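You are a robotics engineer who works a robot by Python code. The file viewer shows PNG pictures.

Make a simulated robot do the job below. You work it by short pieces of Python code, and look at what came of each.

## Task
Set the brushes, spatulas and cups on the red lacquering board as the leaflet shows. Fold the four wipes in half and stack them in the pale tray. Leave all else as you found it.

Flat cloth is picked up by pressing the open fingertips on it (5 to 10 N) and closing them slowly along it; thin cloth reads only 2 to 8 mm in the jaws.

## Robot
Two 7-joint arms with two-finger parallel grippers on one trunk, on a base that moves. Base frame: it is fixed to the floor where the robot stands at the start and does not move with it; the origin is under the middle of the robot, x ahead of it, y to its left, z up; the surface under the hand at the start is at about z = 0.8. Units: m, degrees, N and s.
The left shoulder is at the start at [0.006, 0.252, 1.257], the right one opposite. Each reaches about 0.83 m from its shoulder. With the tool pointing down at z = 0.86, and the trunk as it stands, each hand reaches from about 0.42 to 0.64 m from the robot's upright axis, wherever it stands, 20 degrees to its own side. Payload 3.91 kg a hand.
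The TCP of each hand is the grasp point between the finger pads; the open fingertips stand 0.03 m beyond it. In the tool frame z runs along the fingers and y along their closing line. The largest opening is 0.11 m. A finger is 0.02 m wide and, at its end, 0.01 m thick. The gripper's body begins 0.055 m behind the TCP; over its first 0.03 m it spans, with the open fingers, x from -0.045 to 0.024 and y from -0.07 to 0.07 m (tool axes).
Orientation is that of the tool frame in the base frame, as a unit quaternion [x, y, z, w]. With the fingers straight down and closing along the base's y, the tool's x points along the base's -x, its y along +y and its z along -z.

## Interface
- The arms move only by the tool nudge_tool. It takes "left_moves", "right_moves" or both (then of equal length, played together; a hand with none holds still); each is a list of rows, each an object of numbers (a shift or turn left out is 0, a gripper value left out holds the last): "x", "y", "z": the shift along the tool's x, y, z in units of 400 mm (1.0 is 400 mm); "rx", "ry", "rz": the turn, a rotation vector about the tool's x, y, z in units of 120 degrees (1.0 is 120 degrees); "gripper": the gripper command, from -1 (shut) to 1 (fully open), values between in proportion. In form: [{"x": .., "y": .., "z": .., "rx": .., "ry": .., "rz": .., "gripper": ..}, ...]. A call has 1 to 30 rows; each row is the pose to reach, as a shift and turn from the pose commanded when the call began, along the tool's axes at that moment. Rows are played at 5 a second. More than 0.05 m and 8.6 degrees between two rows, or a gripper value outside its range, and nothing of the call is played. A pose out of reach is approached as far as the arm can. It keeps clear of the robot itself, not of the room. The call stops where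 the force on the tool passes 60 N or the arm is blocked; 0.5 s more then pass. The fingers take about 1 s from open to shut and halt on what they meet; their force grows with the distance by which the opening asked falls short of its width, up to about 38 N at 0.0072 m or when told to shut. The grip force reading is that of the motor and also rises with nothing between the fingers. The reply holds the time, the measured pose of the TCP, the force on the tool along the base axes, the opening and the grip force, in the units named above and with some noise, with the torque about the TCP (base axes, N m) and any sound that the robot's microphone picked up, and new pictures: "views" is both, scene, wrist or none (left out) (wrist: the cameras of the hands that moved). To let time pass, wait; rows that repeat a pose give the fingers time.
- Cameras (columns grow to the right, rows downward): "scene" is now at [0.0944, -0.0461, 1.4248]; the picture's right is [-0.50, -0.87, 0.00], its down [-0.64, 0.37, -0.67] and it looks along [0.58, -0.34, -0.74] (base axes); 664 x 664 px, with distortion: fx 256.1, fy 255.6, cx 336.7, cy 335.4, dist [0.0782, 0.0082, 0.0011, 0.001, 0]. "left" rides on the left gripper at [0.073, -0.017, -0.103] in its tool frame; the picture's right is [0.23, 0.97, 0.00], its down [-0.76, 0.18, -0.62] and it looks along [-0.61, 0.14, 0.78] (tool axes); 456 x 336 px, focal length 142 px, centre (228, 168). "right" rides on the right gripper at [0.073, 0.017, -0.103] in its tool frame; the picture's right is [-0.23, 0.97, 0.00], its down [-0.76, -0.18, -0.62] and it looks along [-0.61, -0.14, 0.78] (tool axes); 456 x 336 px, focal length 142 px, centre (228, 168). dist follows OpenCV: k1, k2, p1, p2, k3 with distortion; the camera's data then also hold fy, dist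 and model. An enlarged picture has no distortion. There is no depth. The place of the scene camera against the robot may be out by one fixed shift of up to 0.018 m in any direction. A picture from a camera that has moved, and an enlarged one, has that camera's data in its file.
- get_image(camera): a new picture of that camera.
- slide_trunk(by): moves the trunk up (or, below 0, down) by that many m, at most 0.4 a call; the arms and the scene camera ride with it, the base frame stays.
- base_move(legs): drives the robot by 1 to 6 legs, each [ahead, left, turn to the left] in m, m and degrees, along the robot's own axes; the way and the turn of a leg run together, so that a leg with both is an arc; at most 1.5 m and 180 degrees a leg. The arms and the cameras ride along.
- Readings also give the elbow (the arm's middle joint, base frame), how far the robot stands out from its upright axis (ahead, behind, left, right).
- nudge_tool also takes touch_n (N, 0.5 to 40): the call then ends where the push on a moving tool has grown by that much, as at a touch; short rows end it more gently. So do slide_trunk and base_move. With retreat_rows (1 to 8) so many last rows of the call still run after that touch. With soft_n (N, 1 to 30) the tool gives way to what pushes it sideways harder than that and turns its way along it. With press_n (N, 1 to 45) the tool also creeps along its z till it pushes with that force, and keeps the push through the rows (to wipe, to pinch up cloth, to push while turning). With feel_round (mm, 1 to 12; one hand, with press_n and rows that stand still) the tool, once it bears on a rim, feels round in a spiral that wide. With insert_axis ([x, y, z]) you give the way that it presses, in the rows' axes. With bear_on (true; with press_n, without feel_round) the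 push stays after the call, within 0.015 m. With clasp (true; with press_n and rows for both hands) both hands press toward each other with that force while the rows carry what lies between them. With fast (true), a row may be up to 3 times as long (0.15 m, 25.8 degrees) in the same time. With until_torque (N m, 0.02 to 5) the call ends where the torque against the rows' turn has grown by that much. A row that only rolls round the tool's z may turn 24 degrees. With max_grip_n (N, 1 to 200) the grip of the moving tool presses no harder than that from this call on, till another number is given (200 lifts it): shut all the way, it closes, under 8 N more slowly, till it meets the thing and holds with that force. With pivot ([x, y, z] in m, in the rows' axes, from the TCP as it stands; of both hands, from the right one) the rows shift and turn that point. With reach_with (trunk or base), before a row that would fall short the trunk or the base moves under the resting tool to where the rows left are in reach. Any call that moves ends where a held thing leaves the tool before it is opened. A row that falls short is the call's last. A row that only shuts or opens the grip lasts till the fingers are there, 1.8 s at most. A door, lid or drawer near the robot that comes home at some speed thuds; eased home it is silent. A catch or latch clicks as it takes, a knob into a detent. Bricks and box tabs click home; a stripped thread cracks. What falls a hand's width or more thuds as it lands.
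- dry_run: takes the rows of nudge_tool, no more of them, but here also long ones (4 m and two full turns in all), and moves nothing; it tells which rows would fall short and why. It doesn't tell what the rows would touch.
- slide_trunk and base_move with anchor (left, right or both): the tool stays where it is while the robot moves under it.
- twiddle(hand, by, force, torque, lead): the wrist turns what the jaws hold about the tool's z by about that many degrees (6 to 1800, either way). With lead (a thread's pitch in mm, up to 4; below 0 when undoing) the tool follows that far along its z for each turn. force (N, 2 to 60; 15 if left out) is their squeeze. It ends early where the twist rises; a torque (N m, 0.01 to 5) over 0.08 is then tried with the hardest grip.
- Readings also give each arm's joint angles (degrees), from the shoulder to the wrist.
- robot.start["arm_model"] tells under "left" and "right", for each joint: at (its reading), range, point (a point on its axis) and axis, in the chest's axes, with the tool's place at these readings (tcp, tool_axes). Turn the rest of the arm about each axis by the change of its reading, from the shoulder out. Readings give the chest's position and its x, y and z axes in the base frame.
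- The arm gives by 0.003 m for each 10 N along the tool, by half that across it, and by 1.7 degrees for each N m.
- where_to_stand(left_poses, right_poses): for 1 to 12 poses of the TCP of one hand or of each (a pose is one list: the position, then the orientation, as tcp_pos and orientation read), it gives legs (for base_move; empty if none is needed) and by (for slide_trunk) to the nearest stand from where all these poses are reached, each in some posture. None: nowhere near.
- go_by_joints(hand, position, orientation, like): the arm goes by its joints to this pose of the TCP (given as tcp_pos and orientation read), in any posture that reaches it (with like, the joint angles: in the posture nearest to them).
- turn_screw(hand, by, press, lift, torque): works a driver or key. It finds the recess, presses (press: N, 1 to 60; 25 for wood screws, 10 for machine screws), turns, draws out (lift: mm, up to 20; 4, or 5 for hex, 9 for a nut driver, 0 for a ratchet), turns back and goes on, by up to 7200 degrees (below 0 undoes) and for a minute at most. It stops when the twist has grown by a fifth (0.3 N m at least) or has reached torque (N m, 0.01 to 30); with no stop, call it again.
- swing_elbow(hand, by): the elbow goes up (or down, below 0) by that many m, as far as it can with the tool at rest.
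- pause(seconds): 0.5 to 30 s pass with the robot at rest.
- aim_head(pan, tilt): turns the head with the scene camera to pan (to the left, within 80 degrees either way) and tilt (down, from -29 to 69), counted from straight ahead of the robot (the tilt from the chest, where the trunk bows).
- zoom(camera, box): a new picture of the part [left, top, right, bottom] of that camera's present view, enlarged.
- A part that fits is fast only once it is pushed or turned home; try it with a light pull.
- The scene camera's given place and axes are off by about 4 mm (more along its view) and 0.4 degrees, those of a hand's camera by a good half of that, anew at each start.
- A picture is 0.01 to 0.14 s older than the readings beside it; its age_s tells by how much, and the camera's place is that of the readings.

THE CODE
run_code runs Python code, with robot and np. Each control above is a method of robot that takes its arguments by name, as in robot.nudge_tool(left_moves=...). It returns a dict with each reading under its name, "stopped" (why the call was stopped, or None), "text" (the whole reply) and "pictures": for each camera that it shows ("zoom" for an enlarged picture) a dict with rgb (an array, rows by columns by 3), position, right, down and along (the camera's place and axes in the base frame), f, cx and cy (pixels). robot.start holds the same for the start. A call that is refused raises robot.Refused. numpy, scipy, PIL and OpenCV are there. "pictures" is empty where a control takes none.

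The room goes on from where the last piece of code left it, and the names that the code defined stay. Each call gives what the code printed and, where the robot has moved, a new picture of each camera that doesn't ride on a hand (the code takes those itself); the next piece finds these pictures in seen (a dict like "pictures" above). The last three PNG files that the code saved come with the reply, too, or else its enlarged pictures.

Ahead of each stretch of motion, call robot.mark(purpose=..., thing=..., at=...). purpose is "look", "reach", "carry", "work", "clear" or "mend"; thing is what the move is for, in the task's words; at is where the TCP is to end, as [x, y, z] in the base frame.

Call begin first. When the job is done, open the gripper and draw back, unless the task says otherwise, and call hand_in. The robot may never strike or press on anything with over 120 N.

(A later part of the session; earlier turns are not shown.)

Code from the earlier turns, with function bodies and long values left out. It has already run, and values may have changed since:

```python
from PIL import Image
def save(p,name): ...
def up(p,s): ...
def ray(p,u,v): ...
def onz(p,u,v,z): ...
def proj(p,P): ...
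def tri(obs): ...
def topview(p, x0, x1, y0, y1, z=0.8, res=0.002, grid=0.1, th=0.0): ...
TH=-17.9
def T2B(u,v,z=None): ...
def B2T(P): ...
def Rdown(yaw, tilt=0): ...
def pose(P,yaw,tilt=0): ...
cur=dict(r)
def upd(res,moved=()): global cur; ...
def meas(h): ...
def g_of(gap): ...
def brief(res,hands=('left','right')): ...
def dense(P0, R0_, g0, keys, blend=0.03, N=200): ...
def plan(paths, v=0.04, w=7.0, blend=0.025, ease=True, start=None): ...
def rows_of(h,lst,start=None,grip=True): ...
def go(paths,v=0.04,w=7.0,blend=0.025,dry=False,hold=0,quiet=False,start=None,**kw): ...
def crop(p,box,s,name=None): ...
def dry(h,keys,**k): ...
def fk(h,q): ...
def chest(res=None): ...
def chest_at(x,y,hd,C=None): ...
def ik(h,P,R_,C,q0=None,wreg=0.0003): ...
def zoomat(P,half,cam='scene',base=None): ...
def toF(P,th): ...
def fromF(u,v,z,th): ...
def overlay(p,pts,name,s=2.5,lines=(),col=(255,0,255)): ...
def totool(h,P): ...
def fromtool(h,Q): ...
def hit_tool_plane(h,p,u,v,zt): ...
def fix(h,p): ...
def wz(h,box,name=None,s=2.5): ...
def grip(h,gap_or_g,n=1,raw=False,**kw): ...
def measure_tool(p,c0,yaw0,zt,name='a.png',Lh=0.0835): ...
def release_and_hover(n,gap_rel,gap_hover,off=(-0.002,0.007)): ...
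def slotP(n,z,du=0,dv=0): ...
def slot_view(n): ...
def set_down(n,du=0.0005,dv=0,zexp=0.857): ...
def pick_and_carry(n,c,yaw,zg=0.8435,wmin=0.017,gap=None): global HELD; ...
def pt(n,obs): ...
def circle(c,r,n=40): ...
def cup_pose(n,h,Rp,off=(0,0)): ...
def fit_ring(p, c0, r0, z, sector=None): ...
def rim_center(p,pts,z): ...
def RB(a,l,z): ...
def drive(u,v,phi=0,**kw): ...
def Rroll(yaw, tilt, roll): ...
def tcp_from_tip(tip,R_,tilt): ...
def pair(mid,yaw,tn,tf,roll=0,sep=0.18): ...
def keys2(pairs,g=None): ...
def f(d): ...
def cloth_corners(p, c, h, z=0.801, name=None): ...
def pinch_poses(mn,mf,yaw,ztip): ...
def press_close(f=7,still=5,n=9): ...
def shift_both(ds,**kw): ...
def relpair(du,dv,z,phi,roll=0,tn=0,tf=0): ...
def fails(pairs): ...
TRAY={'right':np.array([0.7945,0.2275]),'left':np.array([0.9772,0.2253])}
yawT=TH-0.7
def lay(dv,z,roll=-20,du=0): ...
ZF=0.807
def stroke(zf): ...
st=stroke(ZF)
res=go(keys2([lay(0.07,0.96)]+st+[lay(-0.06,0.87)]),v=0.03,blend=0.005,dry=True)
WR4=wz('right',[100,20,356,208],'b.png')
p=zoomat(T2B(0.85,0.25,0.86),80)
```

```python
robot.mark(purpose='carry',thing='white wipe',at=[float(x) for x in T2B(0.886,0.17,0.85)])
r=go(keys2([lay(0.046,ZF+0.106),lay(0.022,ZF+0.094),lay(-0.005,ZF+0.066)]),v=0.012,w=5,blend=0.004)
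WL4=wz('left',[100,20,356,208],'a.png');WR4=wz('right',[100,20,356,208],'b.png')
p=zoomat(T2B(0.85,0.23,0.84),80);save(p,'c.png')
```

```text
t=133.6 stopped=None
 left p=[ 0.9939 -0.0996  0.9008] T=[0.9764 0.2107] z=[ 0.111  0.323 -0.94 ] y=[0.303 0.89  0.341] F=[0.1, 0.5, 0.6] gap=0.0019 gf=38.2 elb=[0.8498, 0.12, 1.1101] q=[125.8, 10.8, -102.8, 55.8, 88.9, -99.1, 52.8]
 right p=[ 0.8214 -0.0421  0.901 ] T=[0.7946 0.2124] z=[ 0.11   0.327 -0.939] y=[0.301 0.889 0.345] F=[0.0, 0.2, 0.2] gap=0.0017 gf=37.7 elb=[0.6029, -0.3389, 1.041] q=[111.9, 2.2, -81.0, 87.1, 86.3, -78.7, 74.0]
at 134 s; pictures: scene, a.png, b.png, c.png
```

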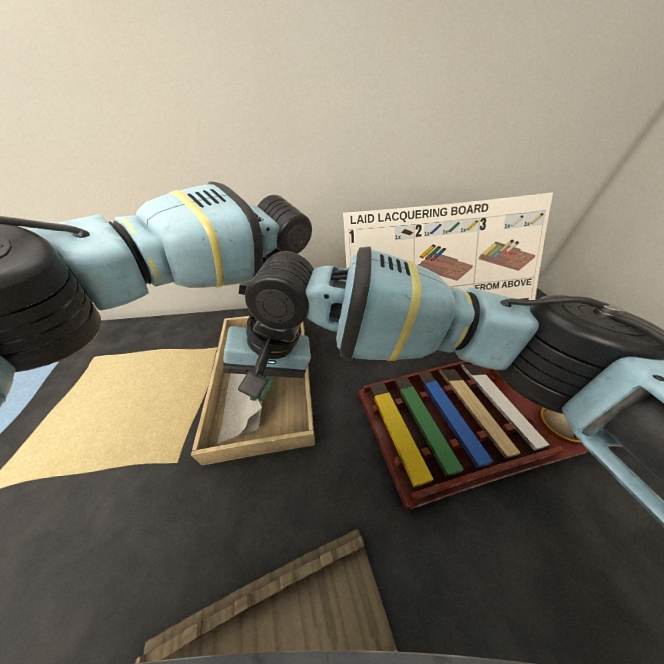

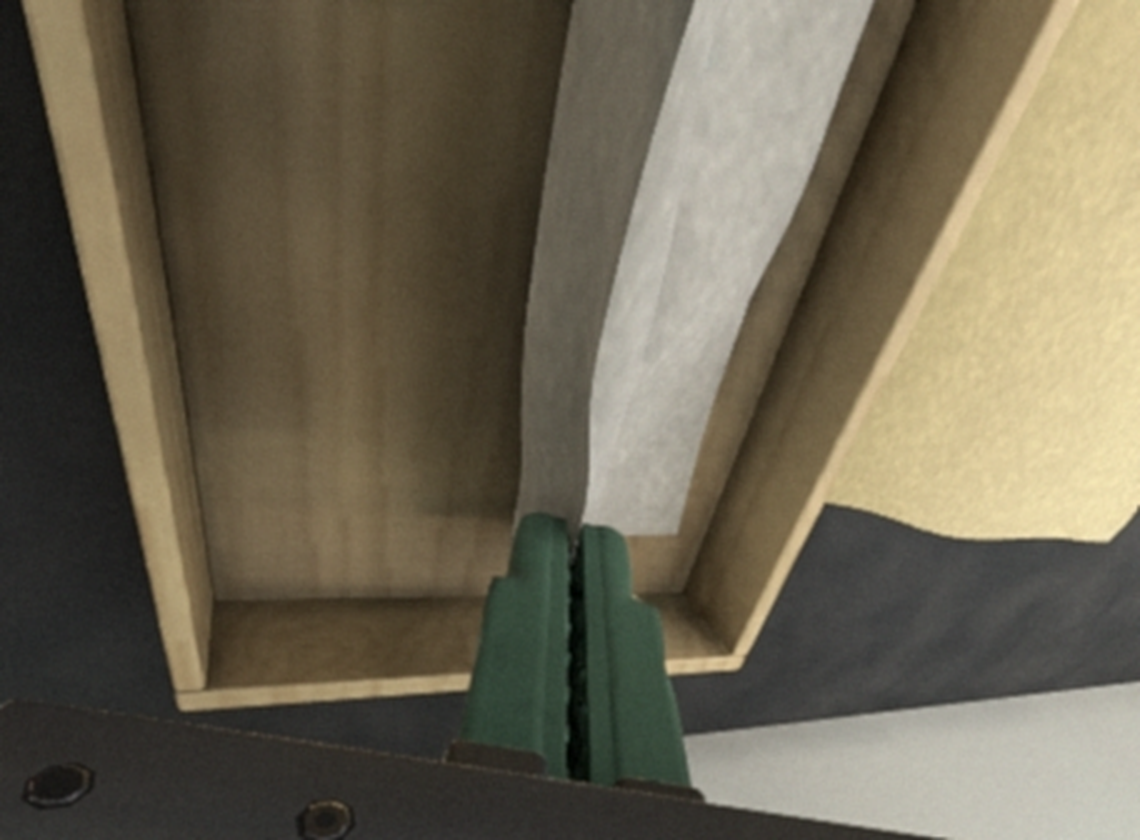

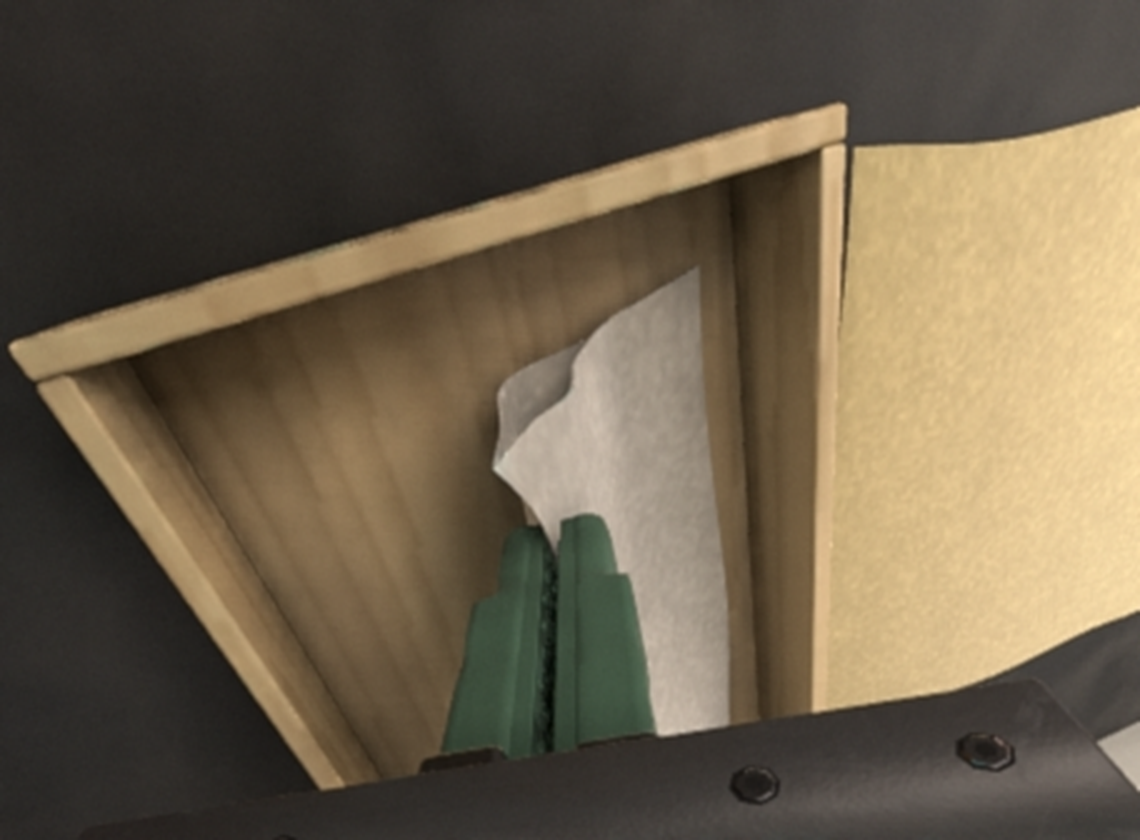

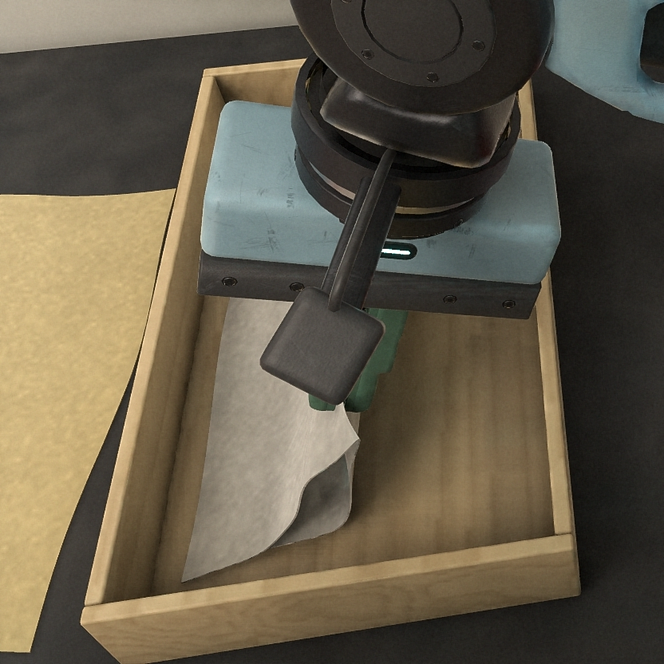

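```python
r=go(keys2([lay(-0.03,ZF+0.034),lay(-0.047,ZF+0.012)]),v=0.012,w=5,blend=0.004)
WL4=wz('left',[100,20,356,208],'a.png');WR4=wz('right',[100,20,356,208],'b.png')
p=zoomat(T2B(0.85,0.23,0.84),80);save(p,'c.png')
```

```text
t=136.0 stopped=None
 left p=[ 0.9813 -0.1404  0.8476] T=[0.977 0.168] z=[ 0.111  0.323 -0.94 ] y=[0.303 0.89  0.341] F=[0.2, 0.2, 0.8] gap=0.0019 gf=37.8 elb=[0.825, 0.072, 1.074] q=[119.4, 1.4, -103.2, 43.3, 86.2, -95.6, 51.1]
 right p=[ 0.8078 -0.0826  0.8475] T=[0.7941 0.1697] z=[ 0.11   0.327 -0.939] y=[0.301 0.889 0.345] F=[0.2, 0.2, 0.2] gap=0.0017 gf=37.2 elb=[0.5789, -0.372, 1.012] q=[107.0, 9.3, -84.2, 91.5, 83.1, -74.7, 70.9]
at 136 s; pictures: scene, a.png, b.png, c.png
```

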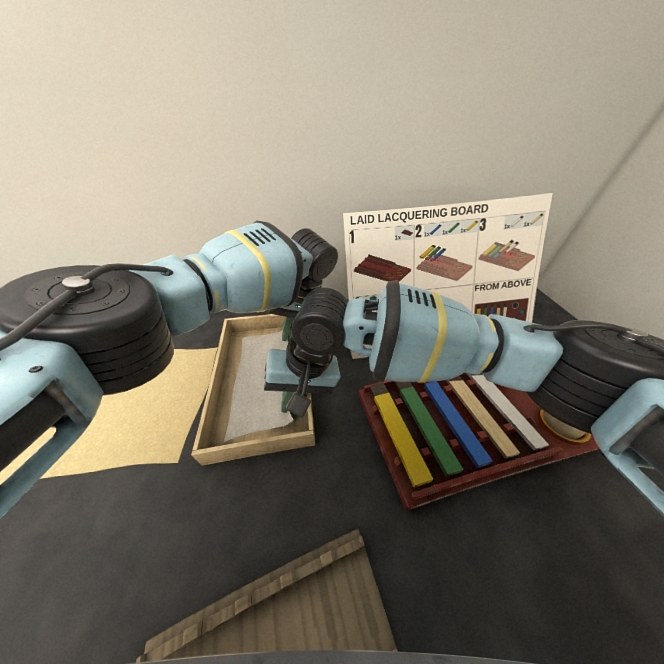

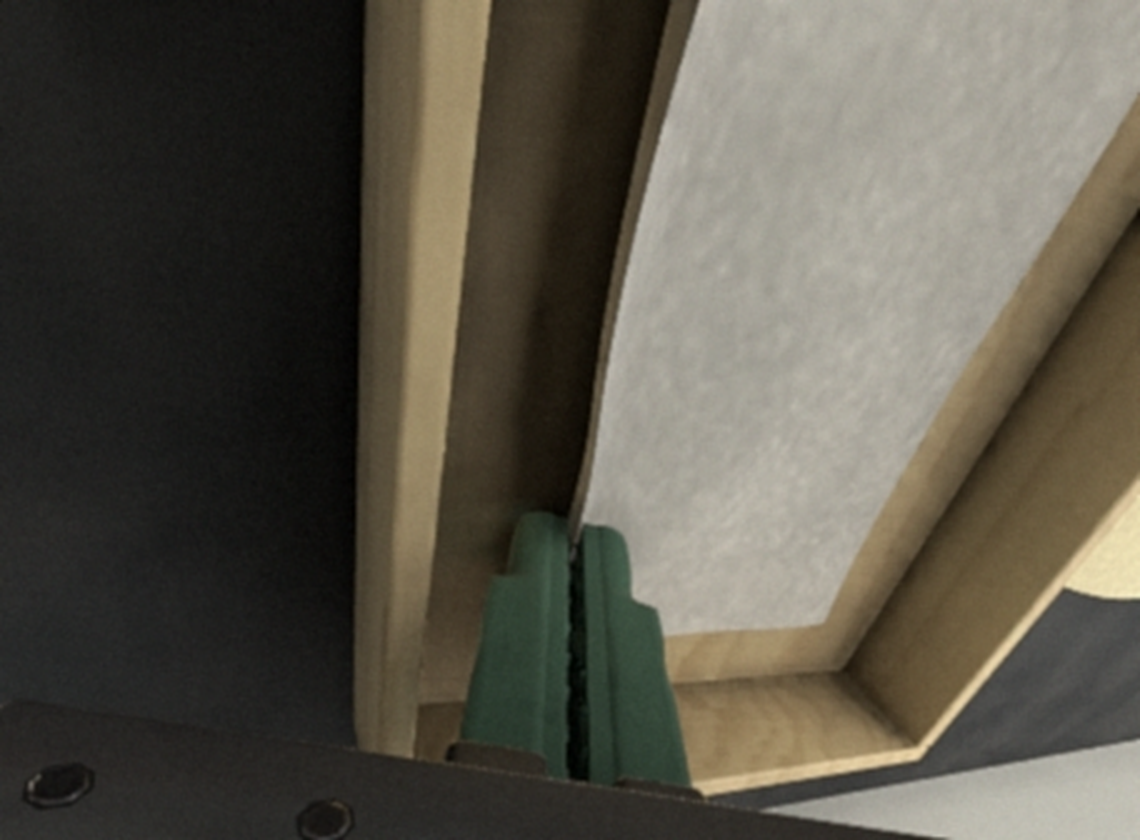

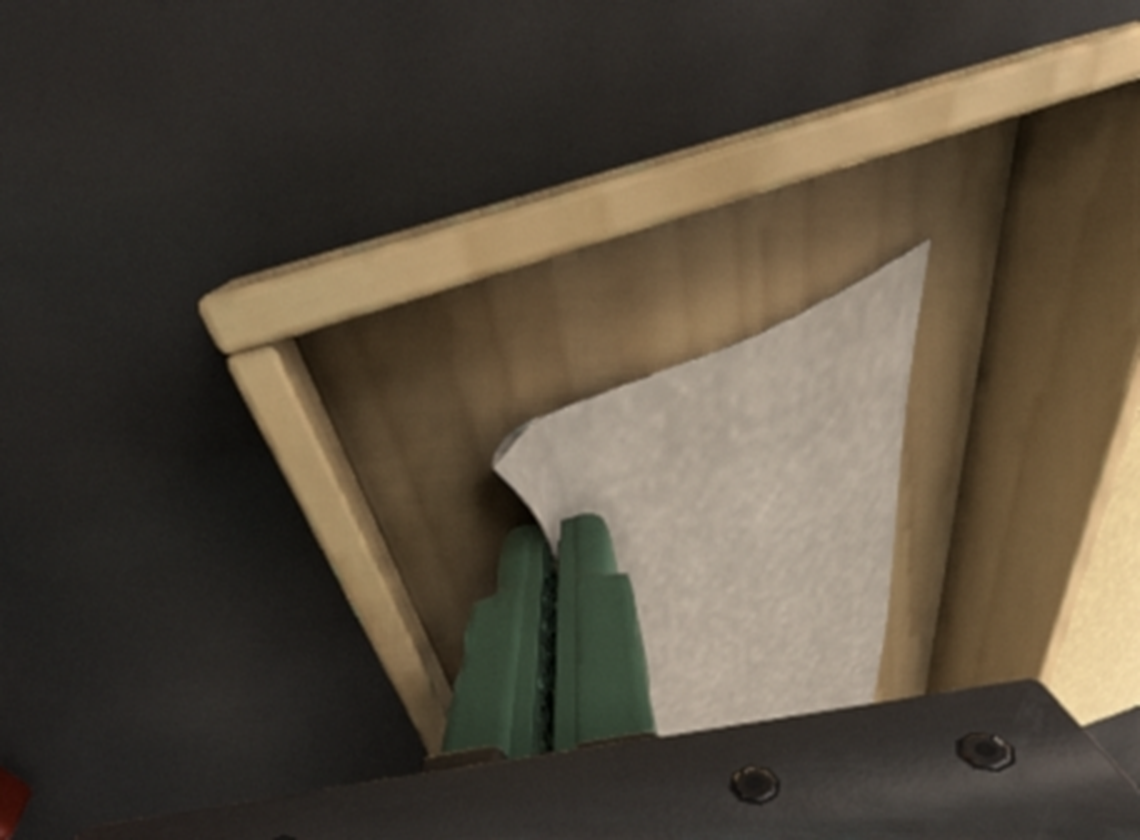

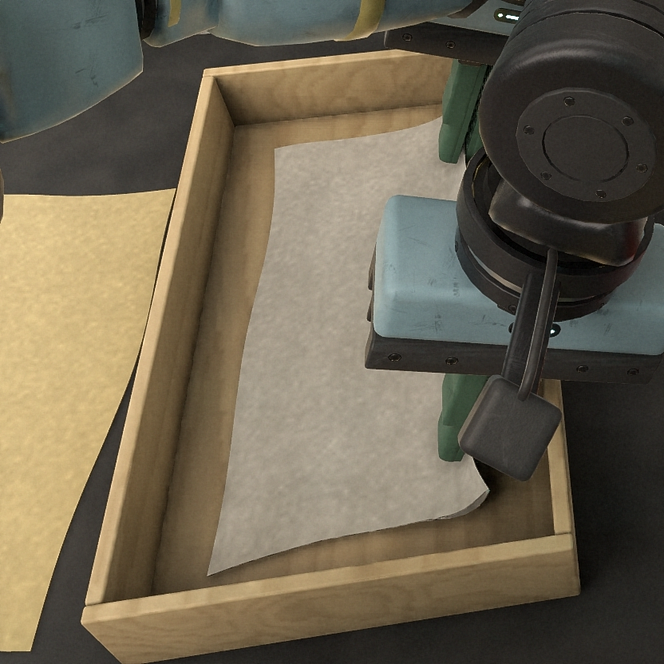

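```python
WIPE=dict(yellow=(np.array([0.754,0.4764]),np.array([1.005,0.455])),blue=(np.array([0.763,0.7606]),np.array([1.0137,0.7576])),pink=(np.array([0.467,0.774]),np.array([0.7156,0.7546])))
OFFN,OFFF=np.array([-0.006,0.008]),np.array([-0.002,0.009])
def wyaw(n): d=WIPE[n][1]-WIPE[n][0];return TH+np.degrees(np.arctan2(d[1],d[0]))
def baseT(): return B2T(np.array(cur['robot x, y, heading'][:2]))
def stand_for(n):
    c=(WIPE[n][0]+WIPE[n][1])/2;return np.array([0.32 if c[0]>0.8 else c[0]-0.53,c[1]+0.008-0.04])
def transit(n,z):
    d=stand_for(n)-baseT();return pinch_poses(WIPE[n][0]+OFFN-d,WIPE[n][1]+OFFF-d,wyaw(n),z)
def let_go(zf,nxt,name,end=-0.047):
    robot.mark(purpose='clear',thing=name,at=[float(x) for x in T2B(0.886,0.2,0.91)])
    go(keys2([lay(end+0.003,zf+0.014)],g=g_of(0.014)),v=0.002,blend=0,hold=1)
    ks=keys2([lay(end+0.003,zf+0.06),nxt],g=[None,g_of(0.056)])
    res=go(ks,v=[0.02,0.03],w=6,blend=0.012,dry=True)
    if 'every row' in res['text']: return go(ks,v=[0.02,0.03],w=6,blend=0.012)
def tray_pics(z=0.81):
    WL=wz('left',[60,0,400,200]);WR=wz('right',[60,0,400,200])
    a=topview(WL,0.82,1.06,0.11,0.35,z=z,res=0.0004,grid=0.02,th=TH);b=topview(WR,0.70,0.94,0.11,0.35,z=z,res=0.0004,grid=0.02,th=TH)
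    W=Image.new('RGB',(1210,600));W.paste(a,(0,0));W.paste(b,(610,0));W.save('a.png')
    p=zoomat(T2B(0.86,0.22,0.82),75);save(p,'b.png')
print(stand_for('yellow'))
r=let_go(ZF,transit('yellow',0.88),'white wipe')
tray_pics()
```

```text
[0.32   0.4337]
t=136.7 stopped=None
 left p=[ 0.9818 -0.1385  0.849 ] T=[0.9768 0.17  ] z=[ 0.101  0.329 -0.939] y=[0.297 0.891 0.344] F=[0.1, 0.1, 0.5] gap=0.0139 gf=0.1 elb=[0.825, 0.0719, 1.0749] q=[119.4, 1.5, -103.0, 42.9, 86.4, -96.1, 50.9]
 right p=[ 0.8093 -0.0791  0.8487] T=[0.7944 0.1735] z=[ 0.104  0.319 -0.942] y=[0.303 0.892 0.335] F=[-0.1, 0.2, 0.2] gap=0.0139 gf=0.0 elb=[0.5819, -0.3681, 1.014] q=[107.3, 8.4, -84.3, 90.7, 83.3, -75.2, 71.2]
rows 8 every row is in reach
t=138.8 stopped=None
 left p=[ 0.9848 -0.1108  0.9103] T=[0.9712 0.1972] z=[ 0.007 -0.004 -1.   ] y=[ 0.388  0.922 -0.   ] F=[0.1, 0.0, 0.0] gap=0.0551 gf=0.1 elb=[0.8669, 0.1759, 1.105] q=[124.1, 20.9, -94.0, 66.4, 93.7, -88.5, 50.6]
 right p=[ 0.8138 -0.0403  0.9106] T=[0.7868 0.2118] z=[ 0.004 -0.003 -1.   ] y=[ 0.384  0.923 -0.001] F=[0.3, 0.1, -0.4] gap=0.0545 gf=0.1 elb=[0.6268, -0.2849, 1.0852] q=[119.9, -7.9, -86.8, 78.6, 88.3, -93.1, 81.0]
at 139 s; pictures: scene, a.png, b.png
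```

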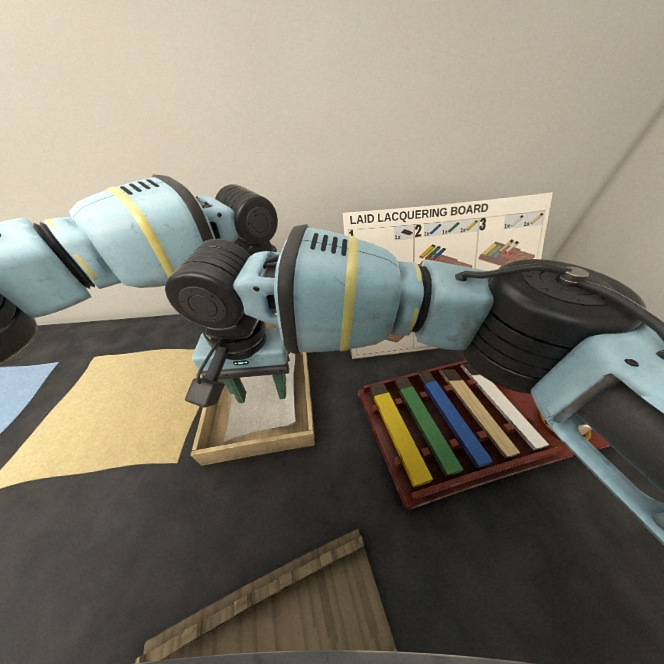

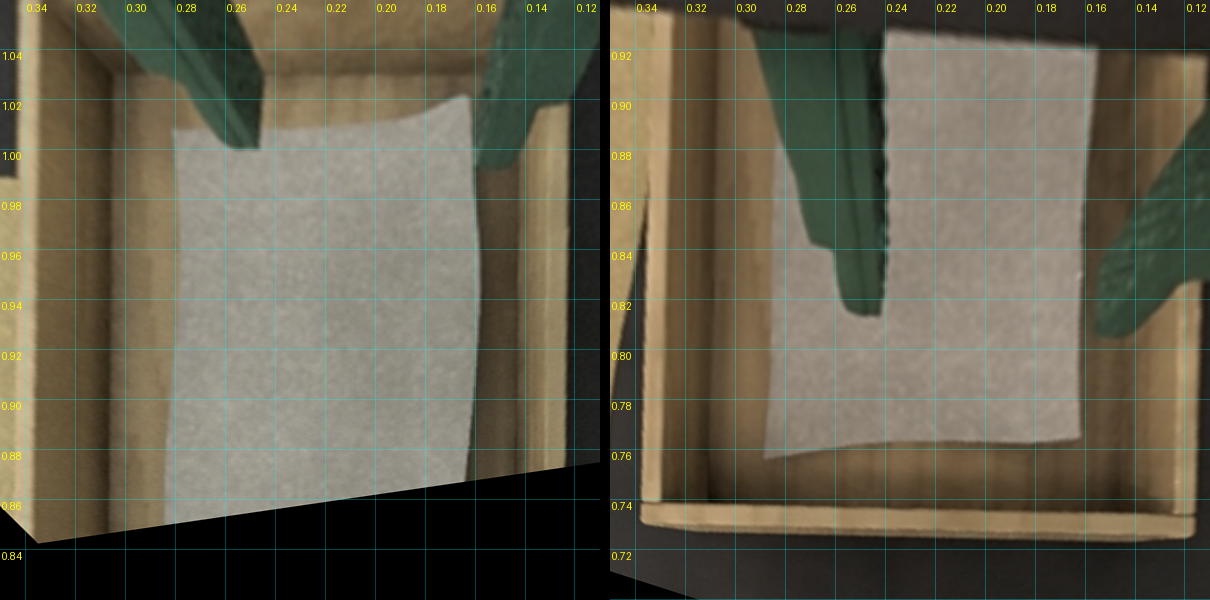

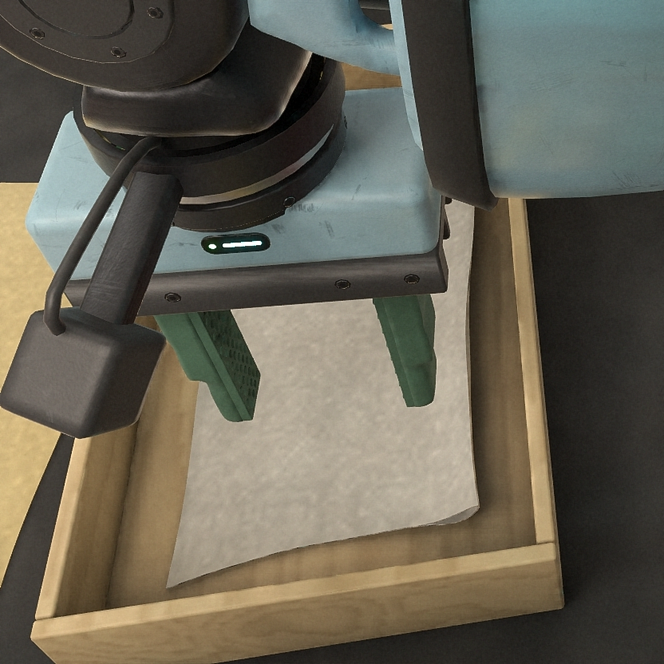

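```python
def approach(n):
    c=(WIPE[n][0]+WIPE[n][1])/2
    robot.mark(purpose='reach',thing=n+' wipe',at=[float(x) for x in T2B(c[0],c[1]+0.008,0.83)])
    s=stand_for(n);drive(s[0],s[1],-10)
    WL=wz('left',[60,0,400,200]);WR=wz('right',[60,0,400,200])
    mf=cloth_corners(WL,c+[0,0.008],'left',name='a.png');mn=cloth_corners(WR,c+[0,0.008],'right',name='b.png')
    print('vs expected',mn-WIPE[n][0]-OFFN,mf-WIPE[n][1]-OFFF)
    return mn,mf
mn,mf=approach('yellow')
```

```text
t=141.7 stopped=None
 left p=[1.0664 0.144  0.9106] T=[0.9705 0.4648] z=[ 0.007 -0.004 -1.   ] y=[ 0.388  0.922 -0.   ] F=[-0.2, -0.1, 0.0] gap=0.0551 gf=0.0 elb=[0.9479, 0.4301, 1.105] q=[124.1, 21.0, -94.0, 66.3, 93.7, -88.5, 50.5]
 right p=[0.8938 0.2139 0.9106] T=[0.7848 0.4783] z=[ 0.005 -0.003 -1.   ] y=[ 0.386  0.922 -0.001] F=[0.1, 0.3, 0.1] gap=0.0545 gf=0.1 elb=[0.7069, -0.0312, 1.0852] q=[119.9, -7.8, -86.8, 78.9, 88.3, -93.1, 81.1]
leg [-0.049  0.264  0.   ] base T [0.3237 0.4379] phi -10.2 [0.68, 0.31, 0.41, 0.31]
left corners [array([1.0126, 0.5848]), array([0.9974, 0.339 ])] width 0.2463 mid [1.005  0.4619]
right corners [array([0.7612, 0.6076]), array([0.7416, 0.3586])] width 0.2498 mid [0.7514 0.4831]
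vs expected [ 0.0034 -0.0013] [ 0.002  -0.0021]
at 142 s; pictures: scene, a.png, b.png
```

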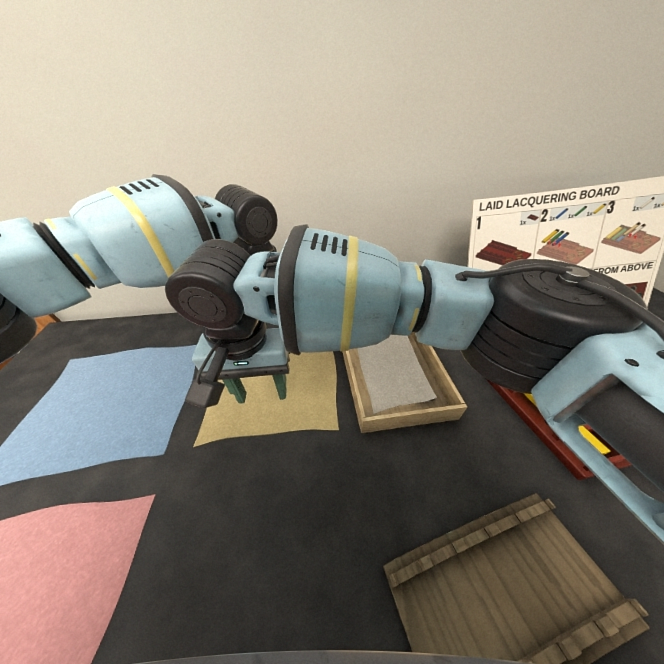

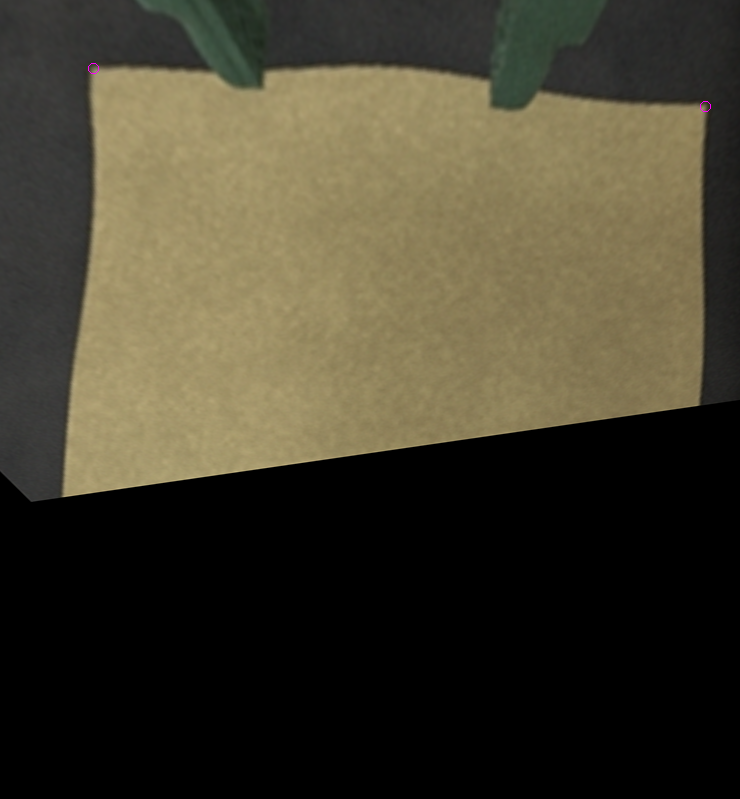

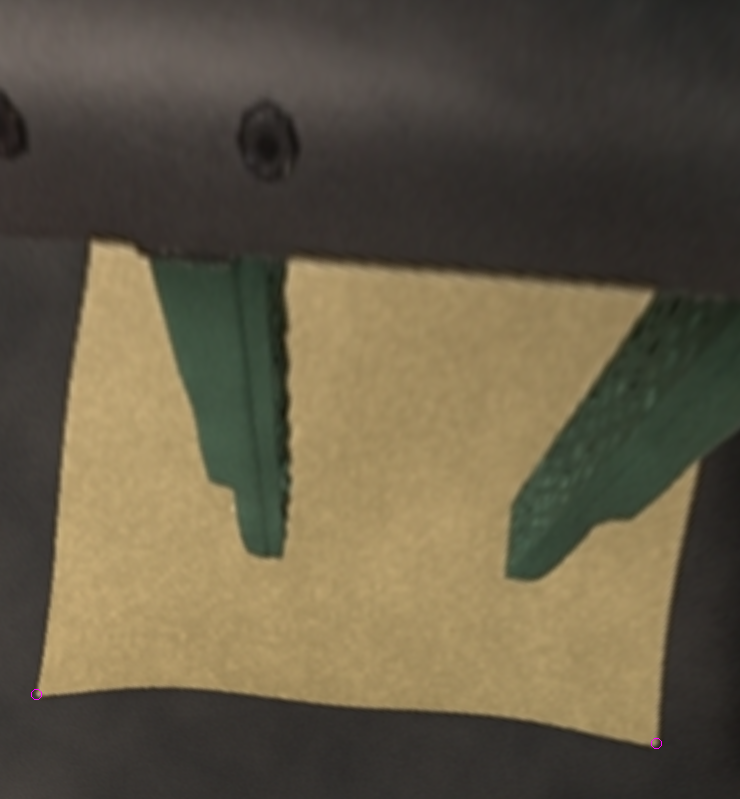

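```python
def pinch(n,mn,mf):
    yaw=wyaw(n);o=np.array([0,0.0015]);c=(mn+mf)/2
    go(keys2([pinch_poses(mn+o,mf+o,yaw,0.83),pinch_poses(mn+o,mf+o,yaw,0.807)]),v=[0.03,0.02],blend=0.01)
    robot.mark(purpose='work',thing=n+' wipe',at=[float(x) for x in T2B(c[0],c[1],1.0)])
    r=press_close()
    if max(r['left_finger_gap'],r['right_finger_gap'])>0.009 or min(r['left_finger_gap'],r['right_finger_gap'])<0.001: print('PINCH?');ok=False
    else:
        ok='every row' in shift_both([(0,0,0.172)],v=0.025,blend=0.015,dry=True)['text']
        if ok: shift_both([(0,0,0.172)],v=0.025,blend=0.015)
    wz('left',[100,20,356,208],'a.png',s=1.5);wz('right',[100,20,356,208],'b.png',s=1.5)
    save(zoomat(T2B(c[0]-0.05,c[1],0.9),80),'c.png');return ok
pinch('yellow',mn,mf)
```

```text
t=142.9 stopped=None
 left p=[1.0679 0.1442 0.8362] T=[0.9719 0.4654] z=[ 0.001  0.004 -1.   ] y=[0.388 0.922 0.004] F=[0.2, -0.1, -0.1] gap=0.0551 gf=0.0 elb=[0.9471, 0.425, 1.064] q=[117.0, 19.9, -94.9, 63.9, 89.6, -83.2, 49.5]
 right p=[0.8992 0.2148 0.8368] T=[0.7897 0.4808] z=[-0.004 -0.001 -1.   ] y=[ 0.386  0.922 -0.003] F=[0.1, -0.1, 0.3] gap=0.0545 gf=0.1 elb=[0.7052, -0.0239, 1.042] q=[112.7, -8.6, -91.4, 75.7, 82.6, -88.1, 79.1]
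t=147.9 stopped=None
 left p=[1.0678 0.1437 0.8319] T=[0.9719 0.4649] z=[ 0.002 -0.    -1.   ] y=[0.388 0.922 0.   ] F=[-1.1, 0.4, 7.6] gap=0.0019 gf=38.2 elb=[0.946, 0.424, 1.0609] q=[116.3, 19.8, -94.6, 63.6, 89.0, -82.7, 49.4]
 right p=[0.8986 0.2152 0.833 ] T=[0.789 0.481] z=[ 0.001 -0.004 -1.   ] y=[ 0.384  0.923 -0.004] F=[1.0, -1.2, 5.0] gap=0.0017 gf=36.2 elb=[0.7049, -0.0242, 1.0389] q=[112.2, -8.6, -91.5, 75.9, 81.8, -87.8, 79.2]
rows 10 every row is in reach
t=150.5 stopped=None
 left p=[1.0687 0.1441 0.9998] T=[0.9727 0.4656] z=[-0.002  0.    -1.   ] y=[ 0.388  0.922 -0.   ] F=[0.2, 0.2, -0.1] gap=0.0019 gf=37.9 elb=[0.942, 0.421, 1.144] q=[130.4, 19.0, -89.1, 61.3, 96.2, -98.1, 48.2]
 right p=[0.8999 0.2143 1.0013] T=[0.7905 0.4805] z=[-0.002 -0.002 -1.   ] y=[ 0.382  0.924 -0.002] F=[0.4, -0.1, -0.1] gap=0.0017 gf=37.1 elb=[0.7072, -0.0191, 1.1351] q=[128.1, -9.6, -80.3, 73.4, 94.9, -100.3, 78.5]
at 151 s; pictures: scene, a.png, b.png, c.png
```

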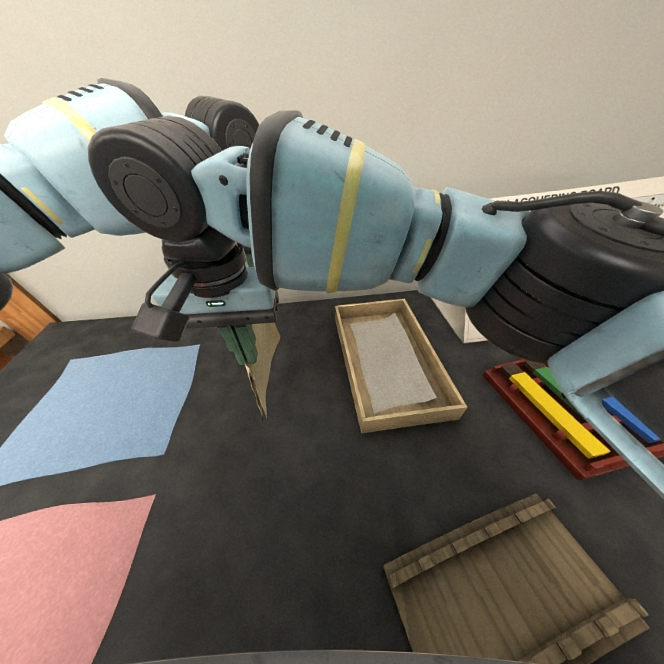

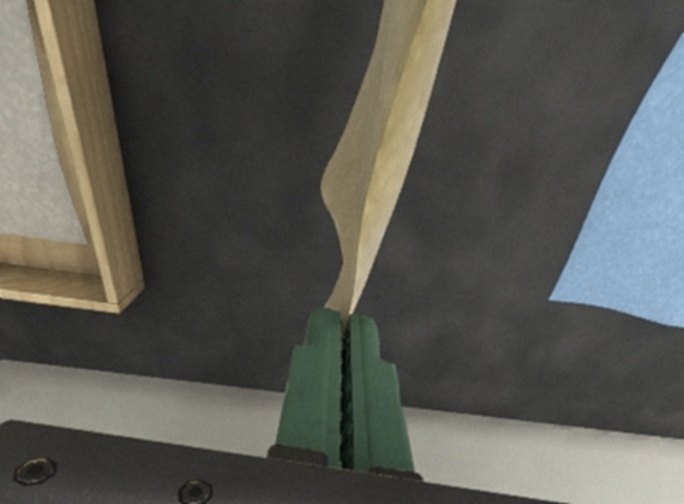

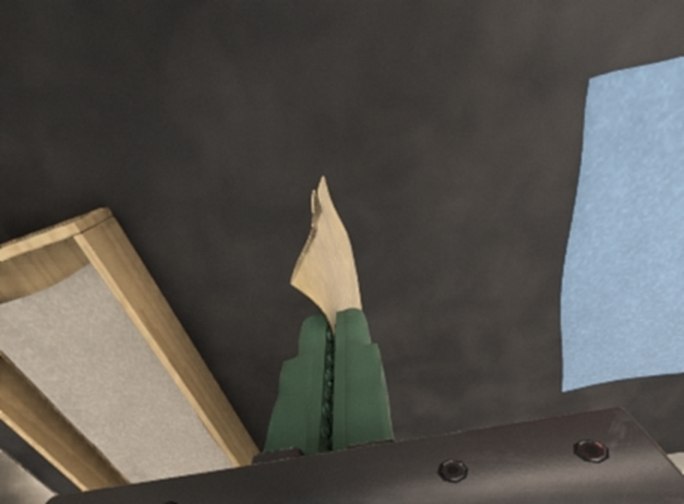

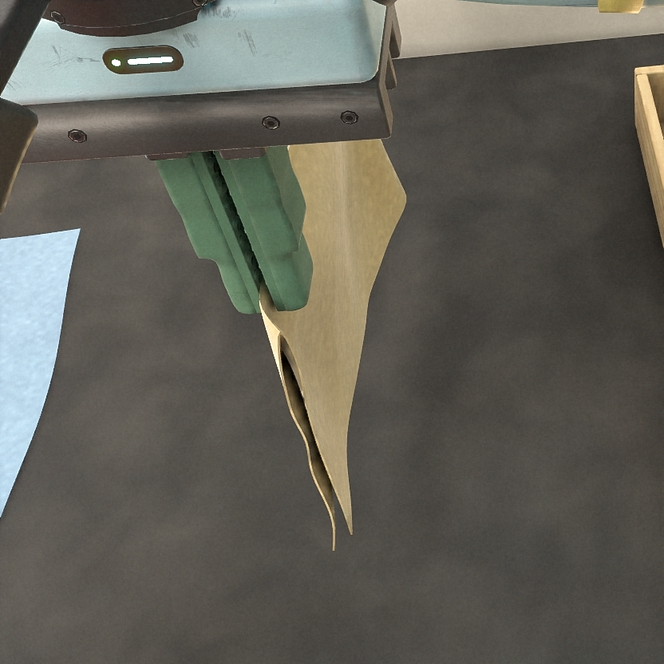

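```python
def to_tray(n,zf):
    robot.mark(purpose='carry',thing=n+' wipe',at=[float(x) for x in T2B(0.886,0.17,zf+0.043)])
    drive(0.32,0.168,-10)
    ks=[lay(0.048,0.968),lay(0.051,zf+0.120)]
    res=go(keys2(ks+[lay(0.046,zf+0.106),lay(0.022,zf+0.094),lay(-0.005,zf+0.066),lay(-0.043,zf+0.015),lay(-0.04,zf+0.06)]),v=0.03,blend=0.004,dry=True)
    if 'every row' not in res['text']: return False
    go(keys2(ks),v=[0.015,0.012],w=4,blend=0.01)
    look(0.86);return True
def look(z=0.84):
    wz('left',[100,20,356,208],'a.png',s=1.8);wz('right',[100,20,356,208],'b.png',s=1.8)
    save(zoomat(T2B(0.85,0.23,z),80),'c.png')
ZF=0.810
to_tray('yellow',ZF)
```

```text
t=153.9 stopped=None
 left p=[ 0.9859 -0.1062  0.9993] T=[0.9708 0.202 ] z=[-0.002  0.    -1.   ] y=[ 0.381  0.925 -0.   ] F=[-0.1, 0.0, 0.1] gap=0.0019 gf=37.5 elb=[0.8569, 0.1699, 1.1429] q=[130.4, 19.0, -89.1, 61.3, 96.2, -98.1, 48.2]
 right p=[ 0.8159 -0.0374  1.0013] T=[0.7879 0.2152] z=[-0.004 -0.001 -1.   ] y=[ 0.377  0.926 -0.003] F=[0.4, 0.1, 0.3] gap=0.0017 gf=36.5 elb=[0.625, -0.273, 1.1352] q=[128.0, -9.5, -80.3, 73.6, 94.8, -100.3, 78.6]
leg [ 0.044 -0.266  0.   ] base T [0.3163 0.1644] phi -9.6 [0.69, 0.31, 0.4, 0.32]
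rows 11 every row is in reach
t=156.6 stopped=None
 left p=[ 1.0112 -0.0482  0.958 ] T=[0.9771 0.2649] z=[ 0.109  0.325 -0.939] y=[0.297 0.891 0.343] F=[-0.1, 0.5, 0.6] gap=0.0019 gf=38.0 elb=[0.8581, 0.1688, 1.1362] q=[129.9, 18.9, -98.8, 61.9, 87.7, -104.7, 49.9]
 right p=[0.8385 0.0101 0.9582] T=[0.7948 0.2673] z=[ 0.11   0.321 -0.94 ] y=[0.297 0.892 0.34 ] F=[0.1, 0.2, 0.1] gap=0.0017 gf=36.6 elb=[0.6249, -0.284, 1.0751] q=[117.1, -7.9, -77.0, 77.0, 88.6, -83.1, 74.7]
at 157 s; pictures: scene, a.png, b.png, c.png
```

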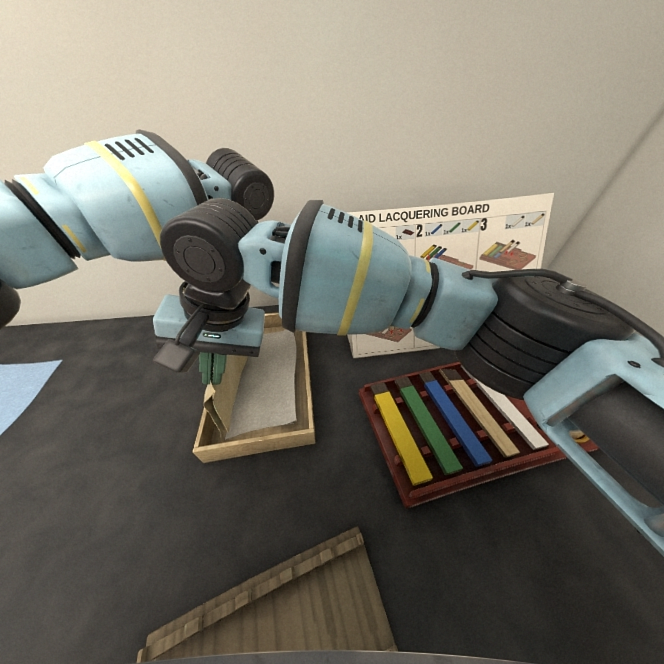

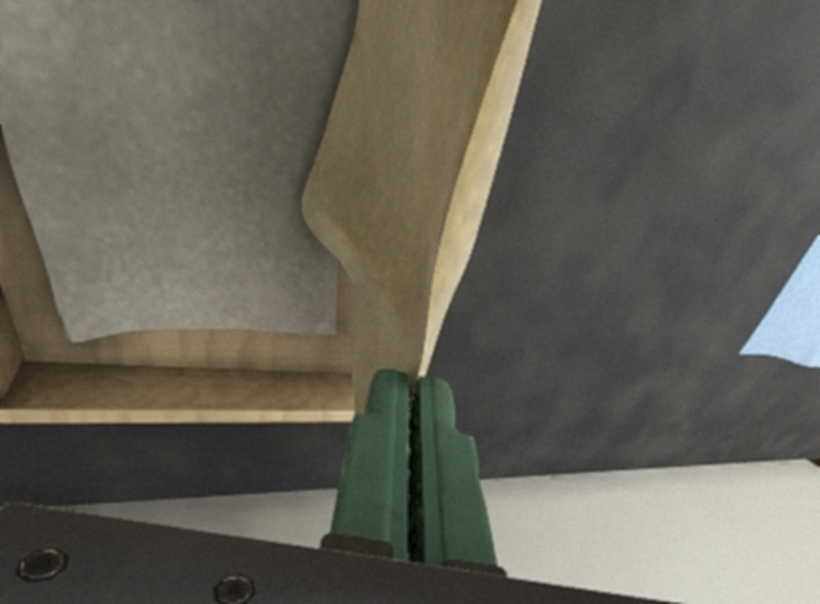

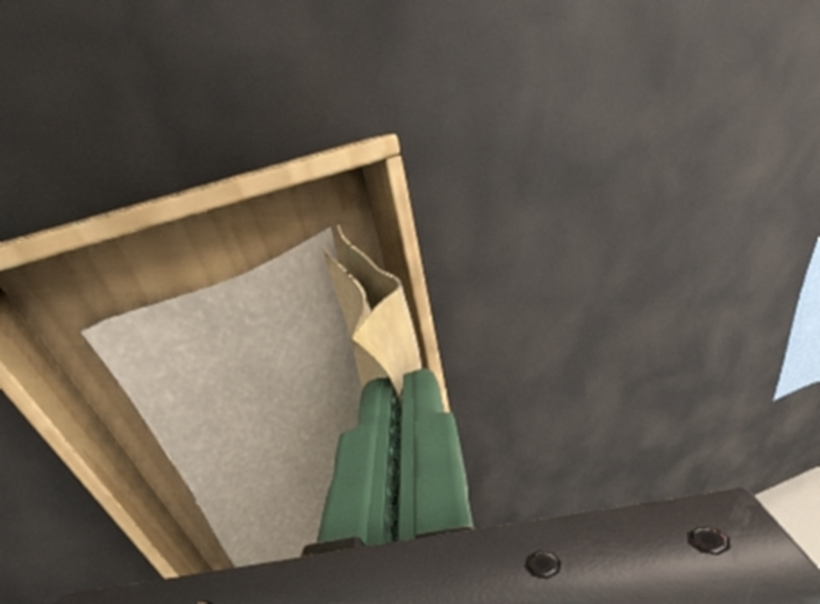

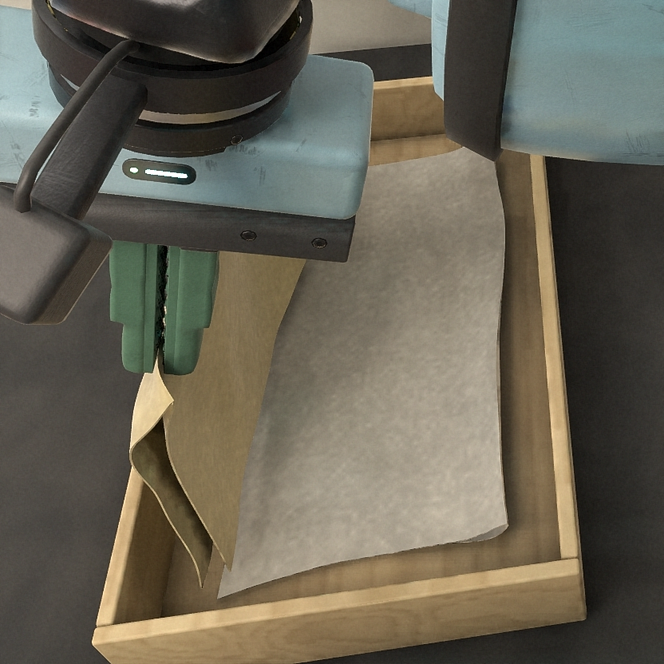

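```python
def half1(zf): go(keys2([lay(0.046,zf+0.106),lay(0.022,zf+0.094),lay(-0.005,zf+0.066)]),v=0.012,w=5,blend=0.004)
def half2(zf,end=-0.044): go(keys2([lay(-0.029,zf+0.036),lay(end,zf+0.015)]),v=0.012,w=5,blend=0.004)
half1(ZF);look()
```

```text
t=159.2 stopped=None
 left p=[ 0.9938 -0.0995  0.9042] T=[0.9763 0.2108] z=[ 0.112  0.325 -0.939] y=[0.303 0.889 0.344] F=[-0.1, 0.2, 0.5] gap=0.0019 gf=38.1 elb=[0.845, 0.1189, 1.1041] q=[124.2, 10.1, -99.0, 54.0, 85.4, -101.1, 51.3]
 right p=[ 0.821  -0.0413  0.9042] T=[0.794 0.213] z=[ 0.105  0.326 -0.939] y=[0.3   0.89  0.343] F=[0.1, -0.1, 0.3] gap=0.0017 gf=37.3 elb=[0.6031, -0.3362, 1.0419] q=[112.0, 2.0, -80.5, 86.3, 86.5, -79.4, 73.7]
at 159 s; pictures: scene, a.png, b.png, c.png
```

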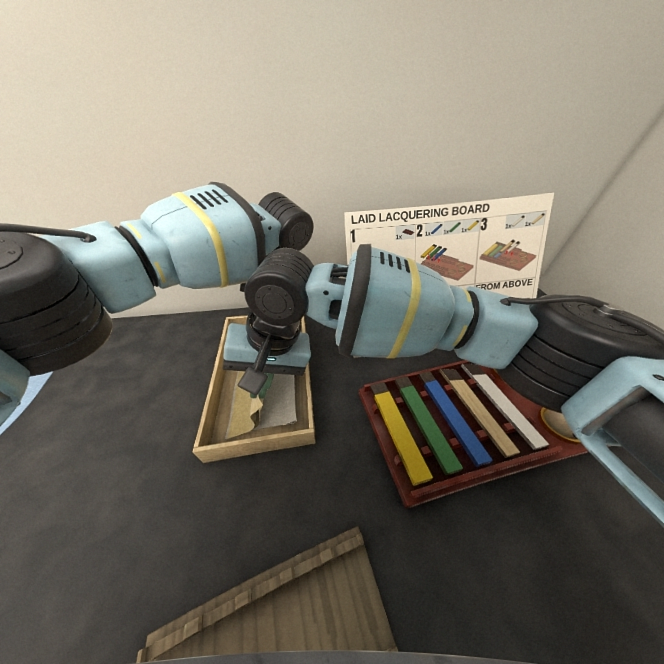

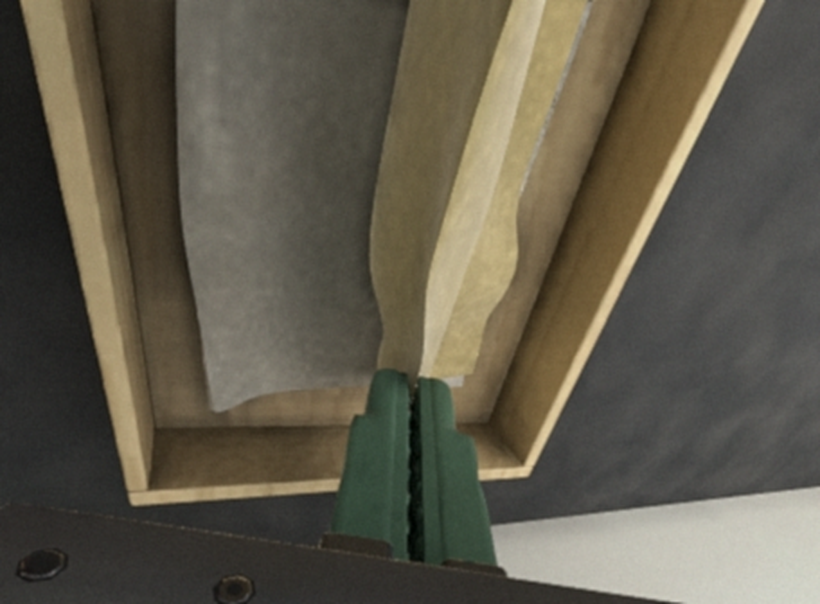

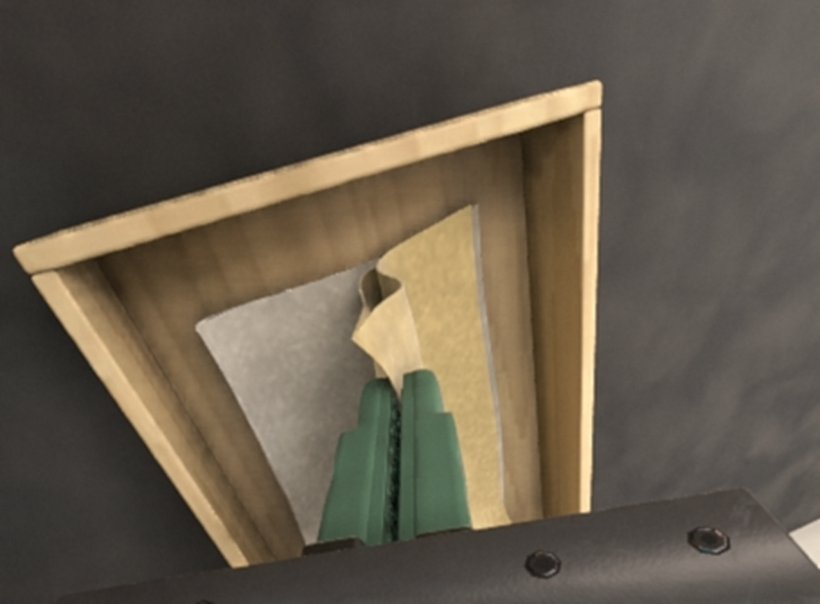

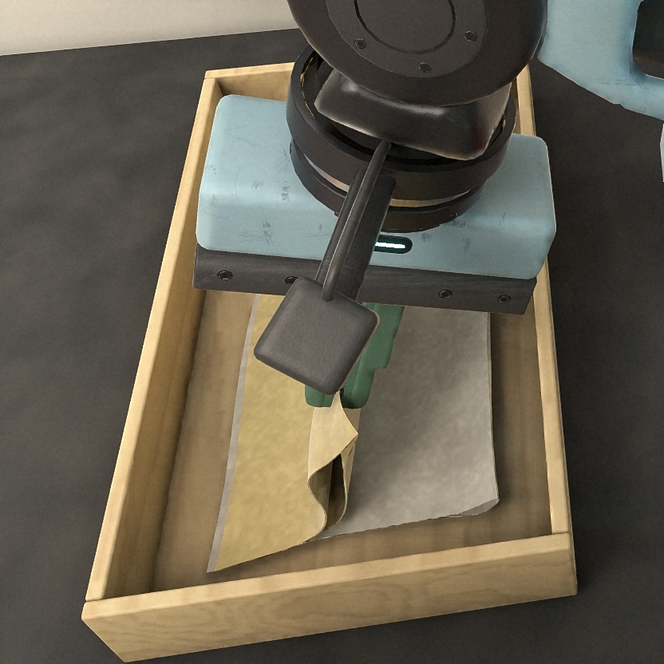

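```python
half2(ZF);look()
```

```text
t=161.1 stopped=None
 left p=[ 0.9829 -0.1381  0.8537] T=[0.9778 0.1707] z=[ 0.108  0.326 -0.939] y=[0.296 0.892 0.343] F=[-0.1, 0.5, 0.6] gap=0.0019 gf=38.0 elb=[0.8202, 0.071, 1.071] q=[118.6, 0.9, -99.5, 41.2, 82.8, -97.5, 49.4]
 right p=[ 0.8089 -0.0795  0.8531] T=[0.7942 0.173 ] z=[ 0.105  0.326 -0.939] y=[0.3   0.89  0.343] F=[0.1, -0.1, 0.1] gap=0.0017 gf=37.0 elb=[0.5808, -0.3679, 1.015] q=[107.5, 8.7, -83.7, 90.5, 83.7, -75.4, 70.9]
at 161 s; pictures: scene, a.png, b.png, c.png
```

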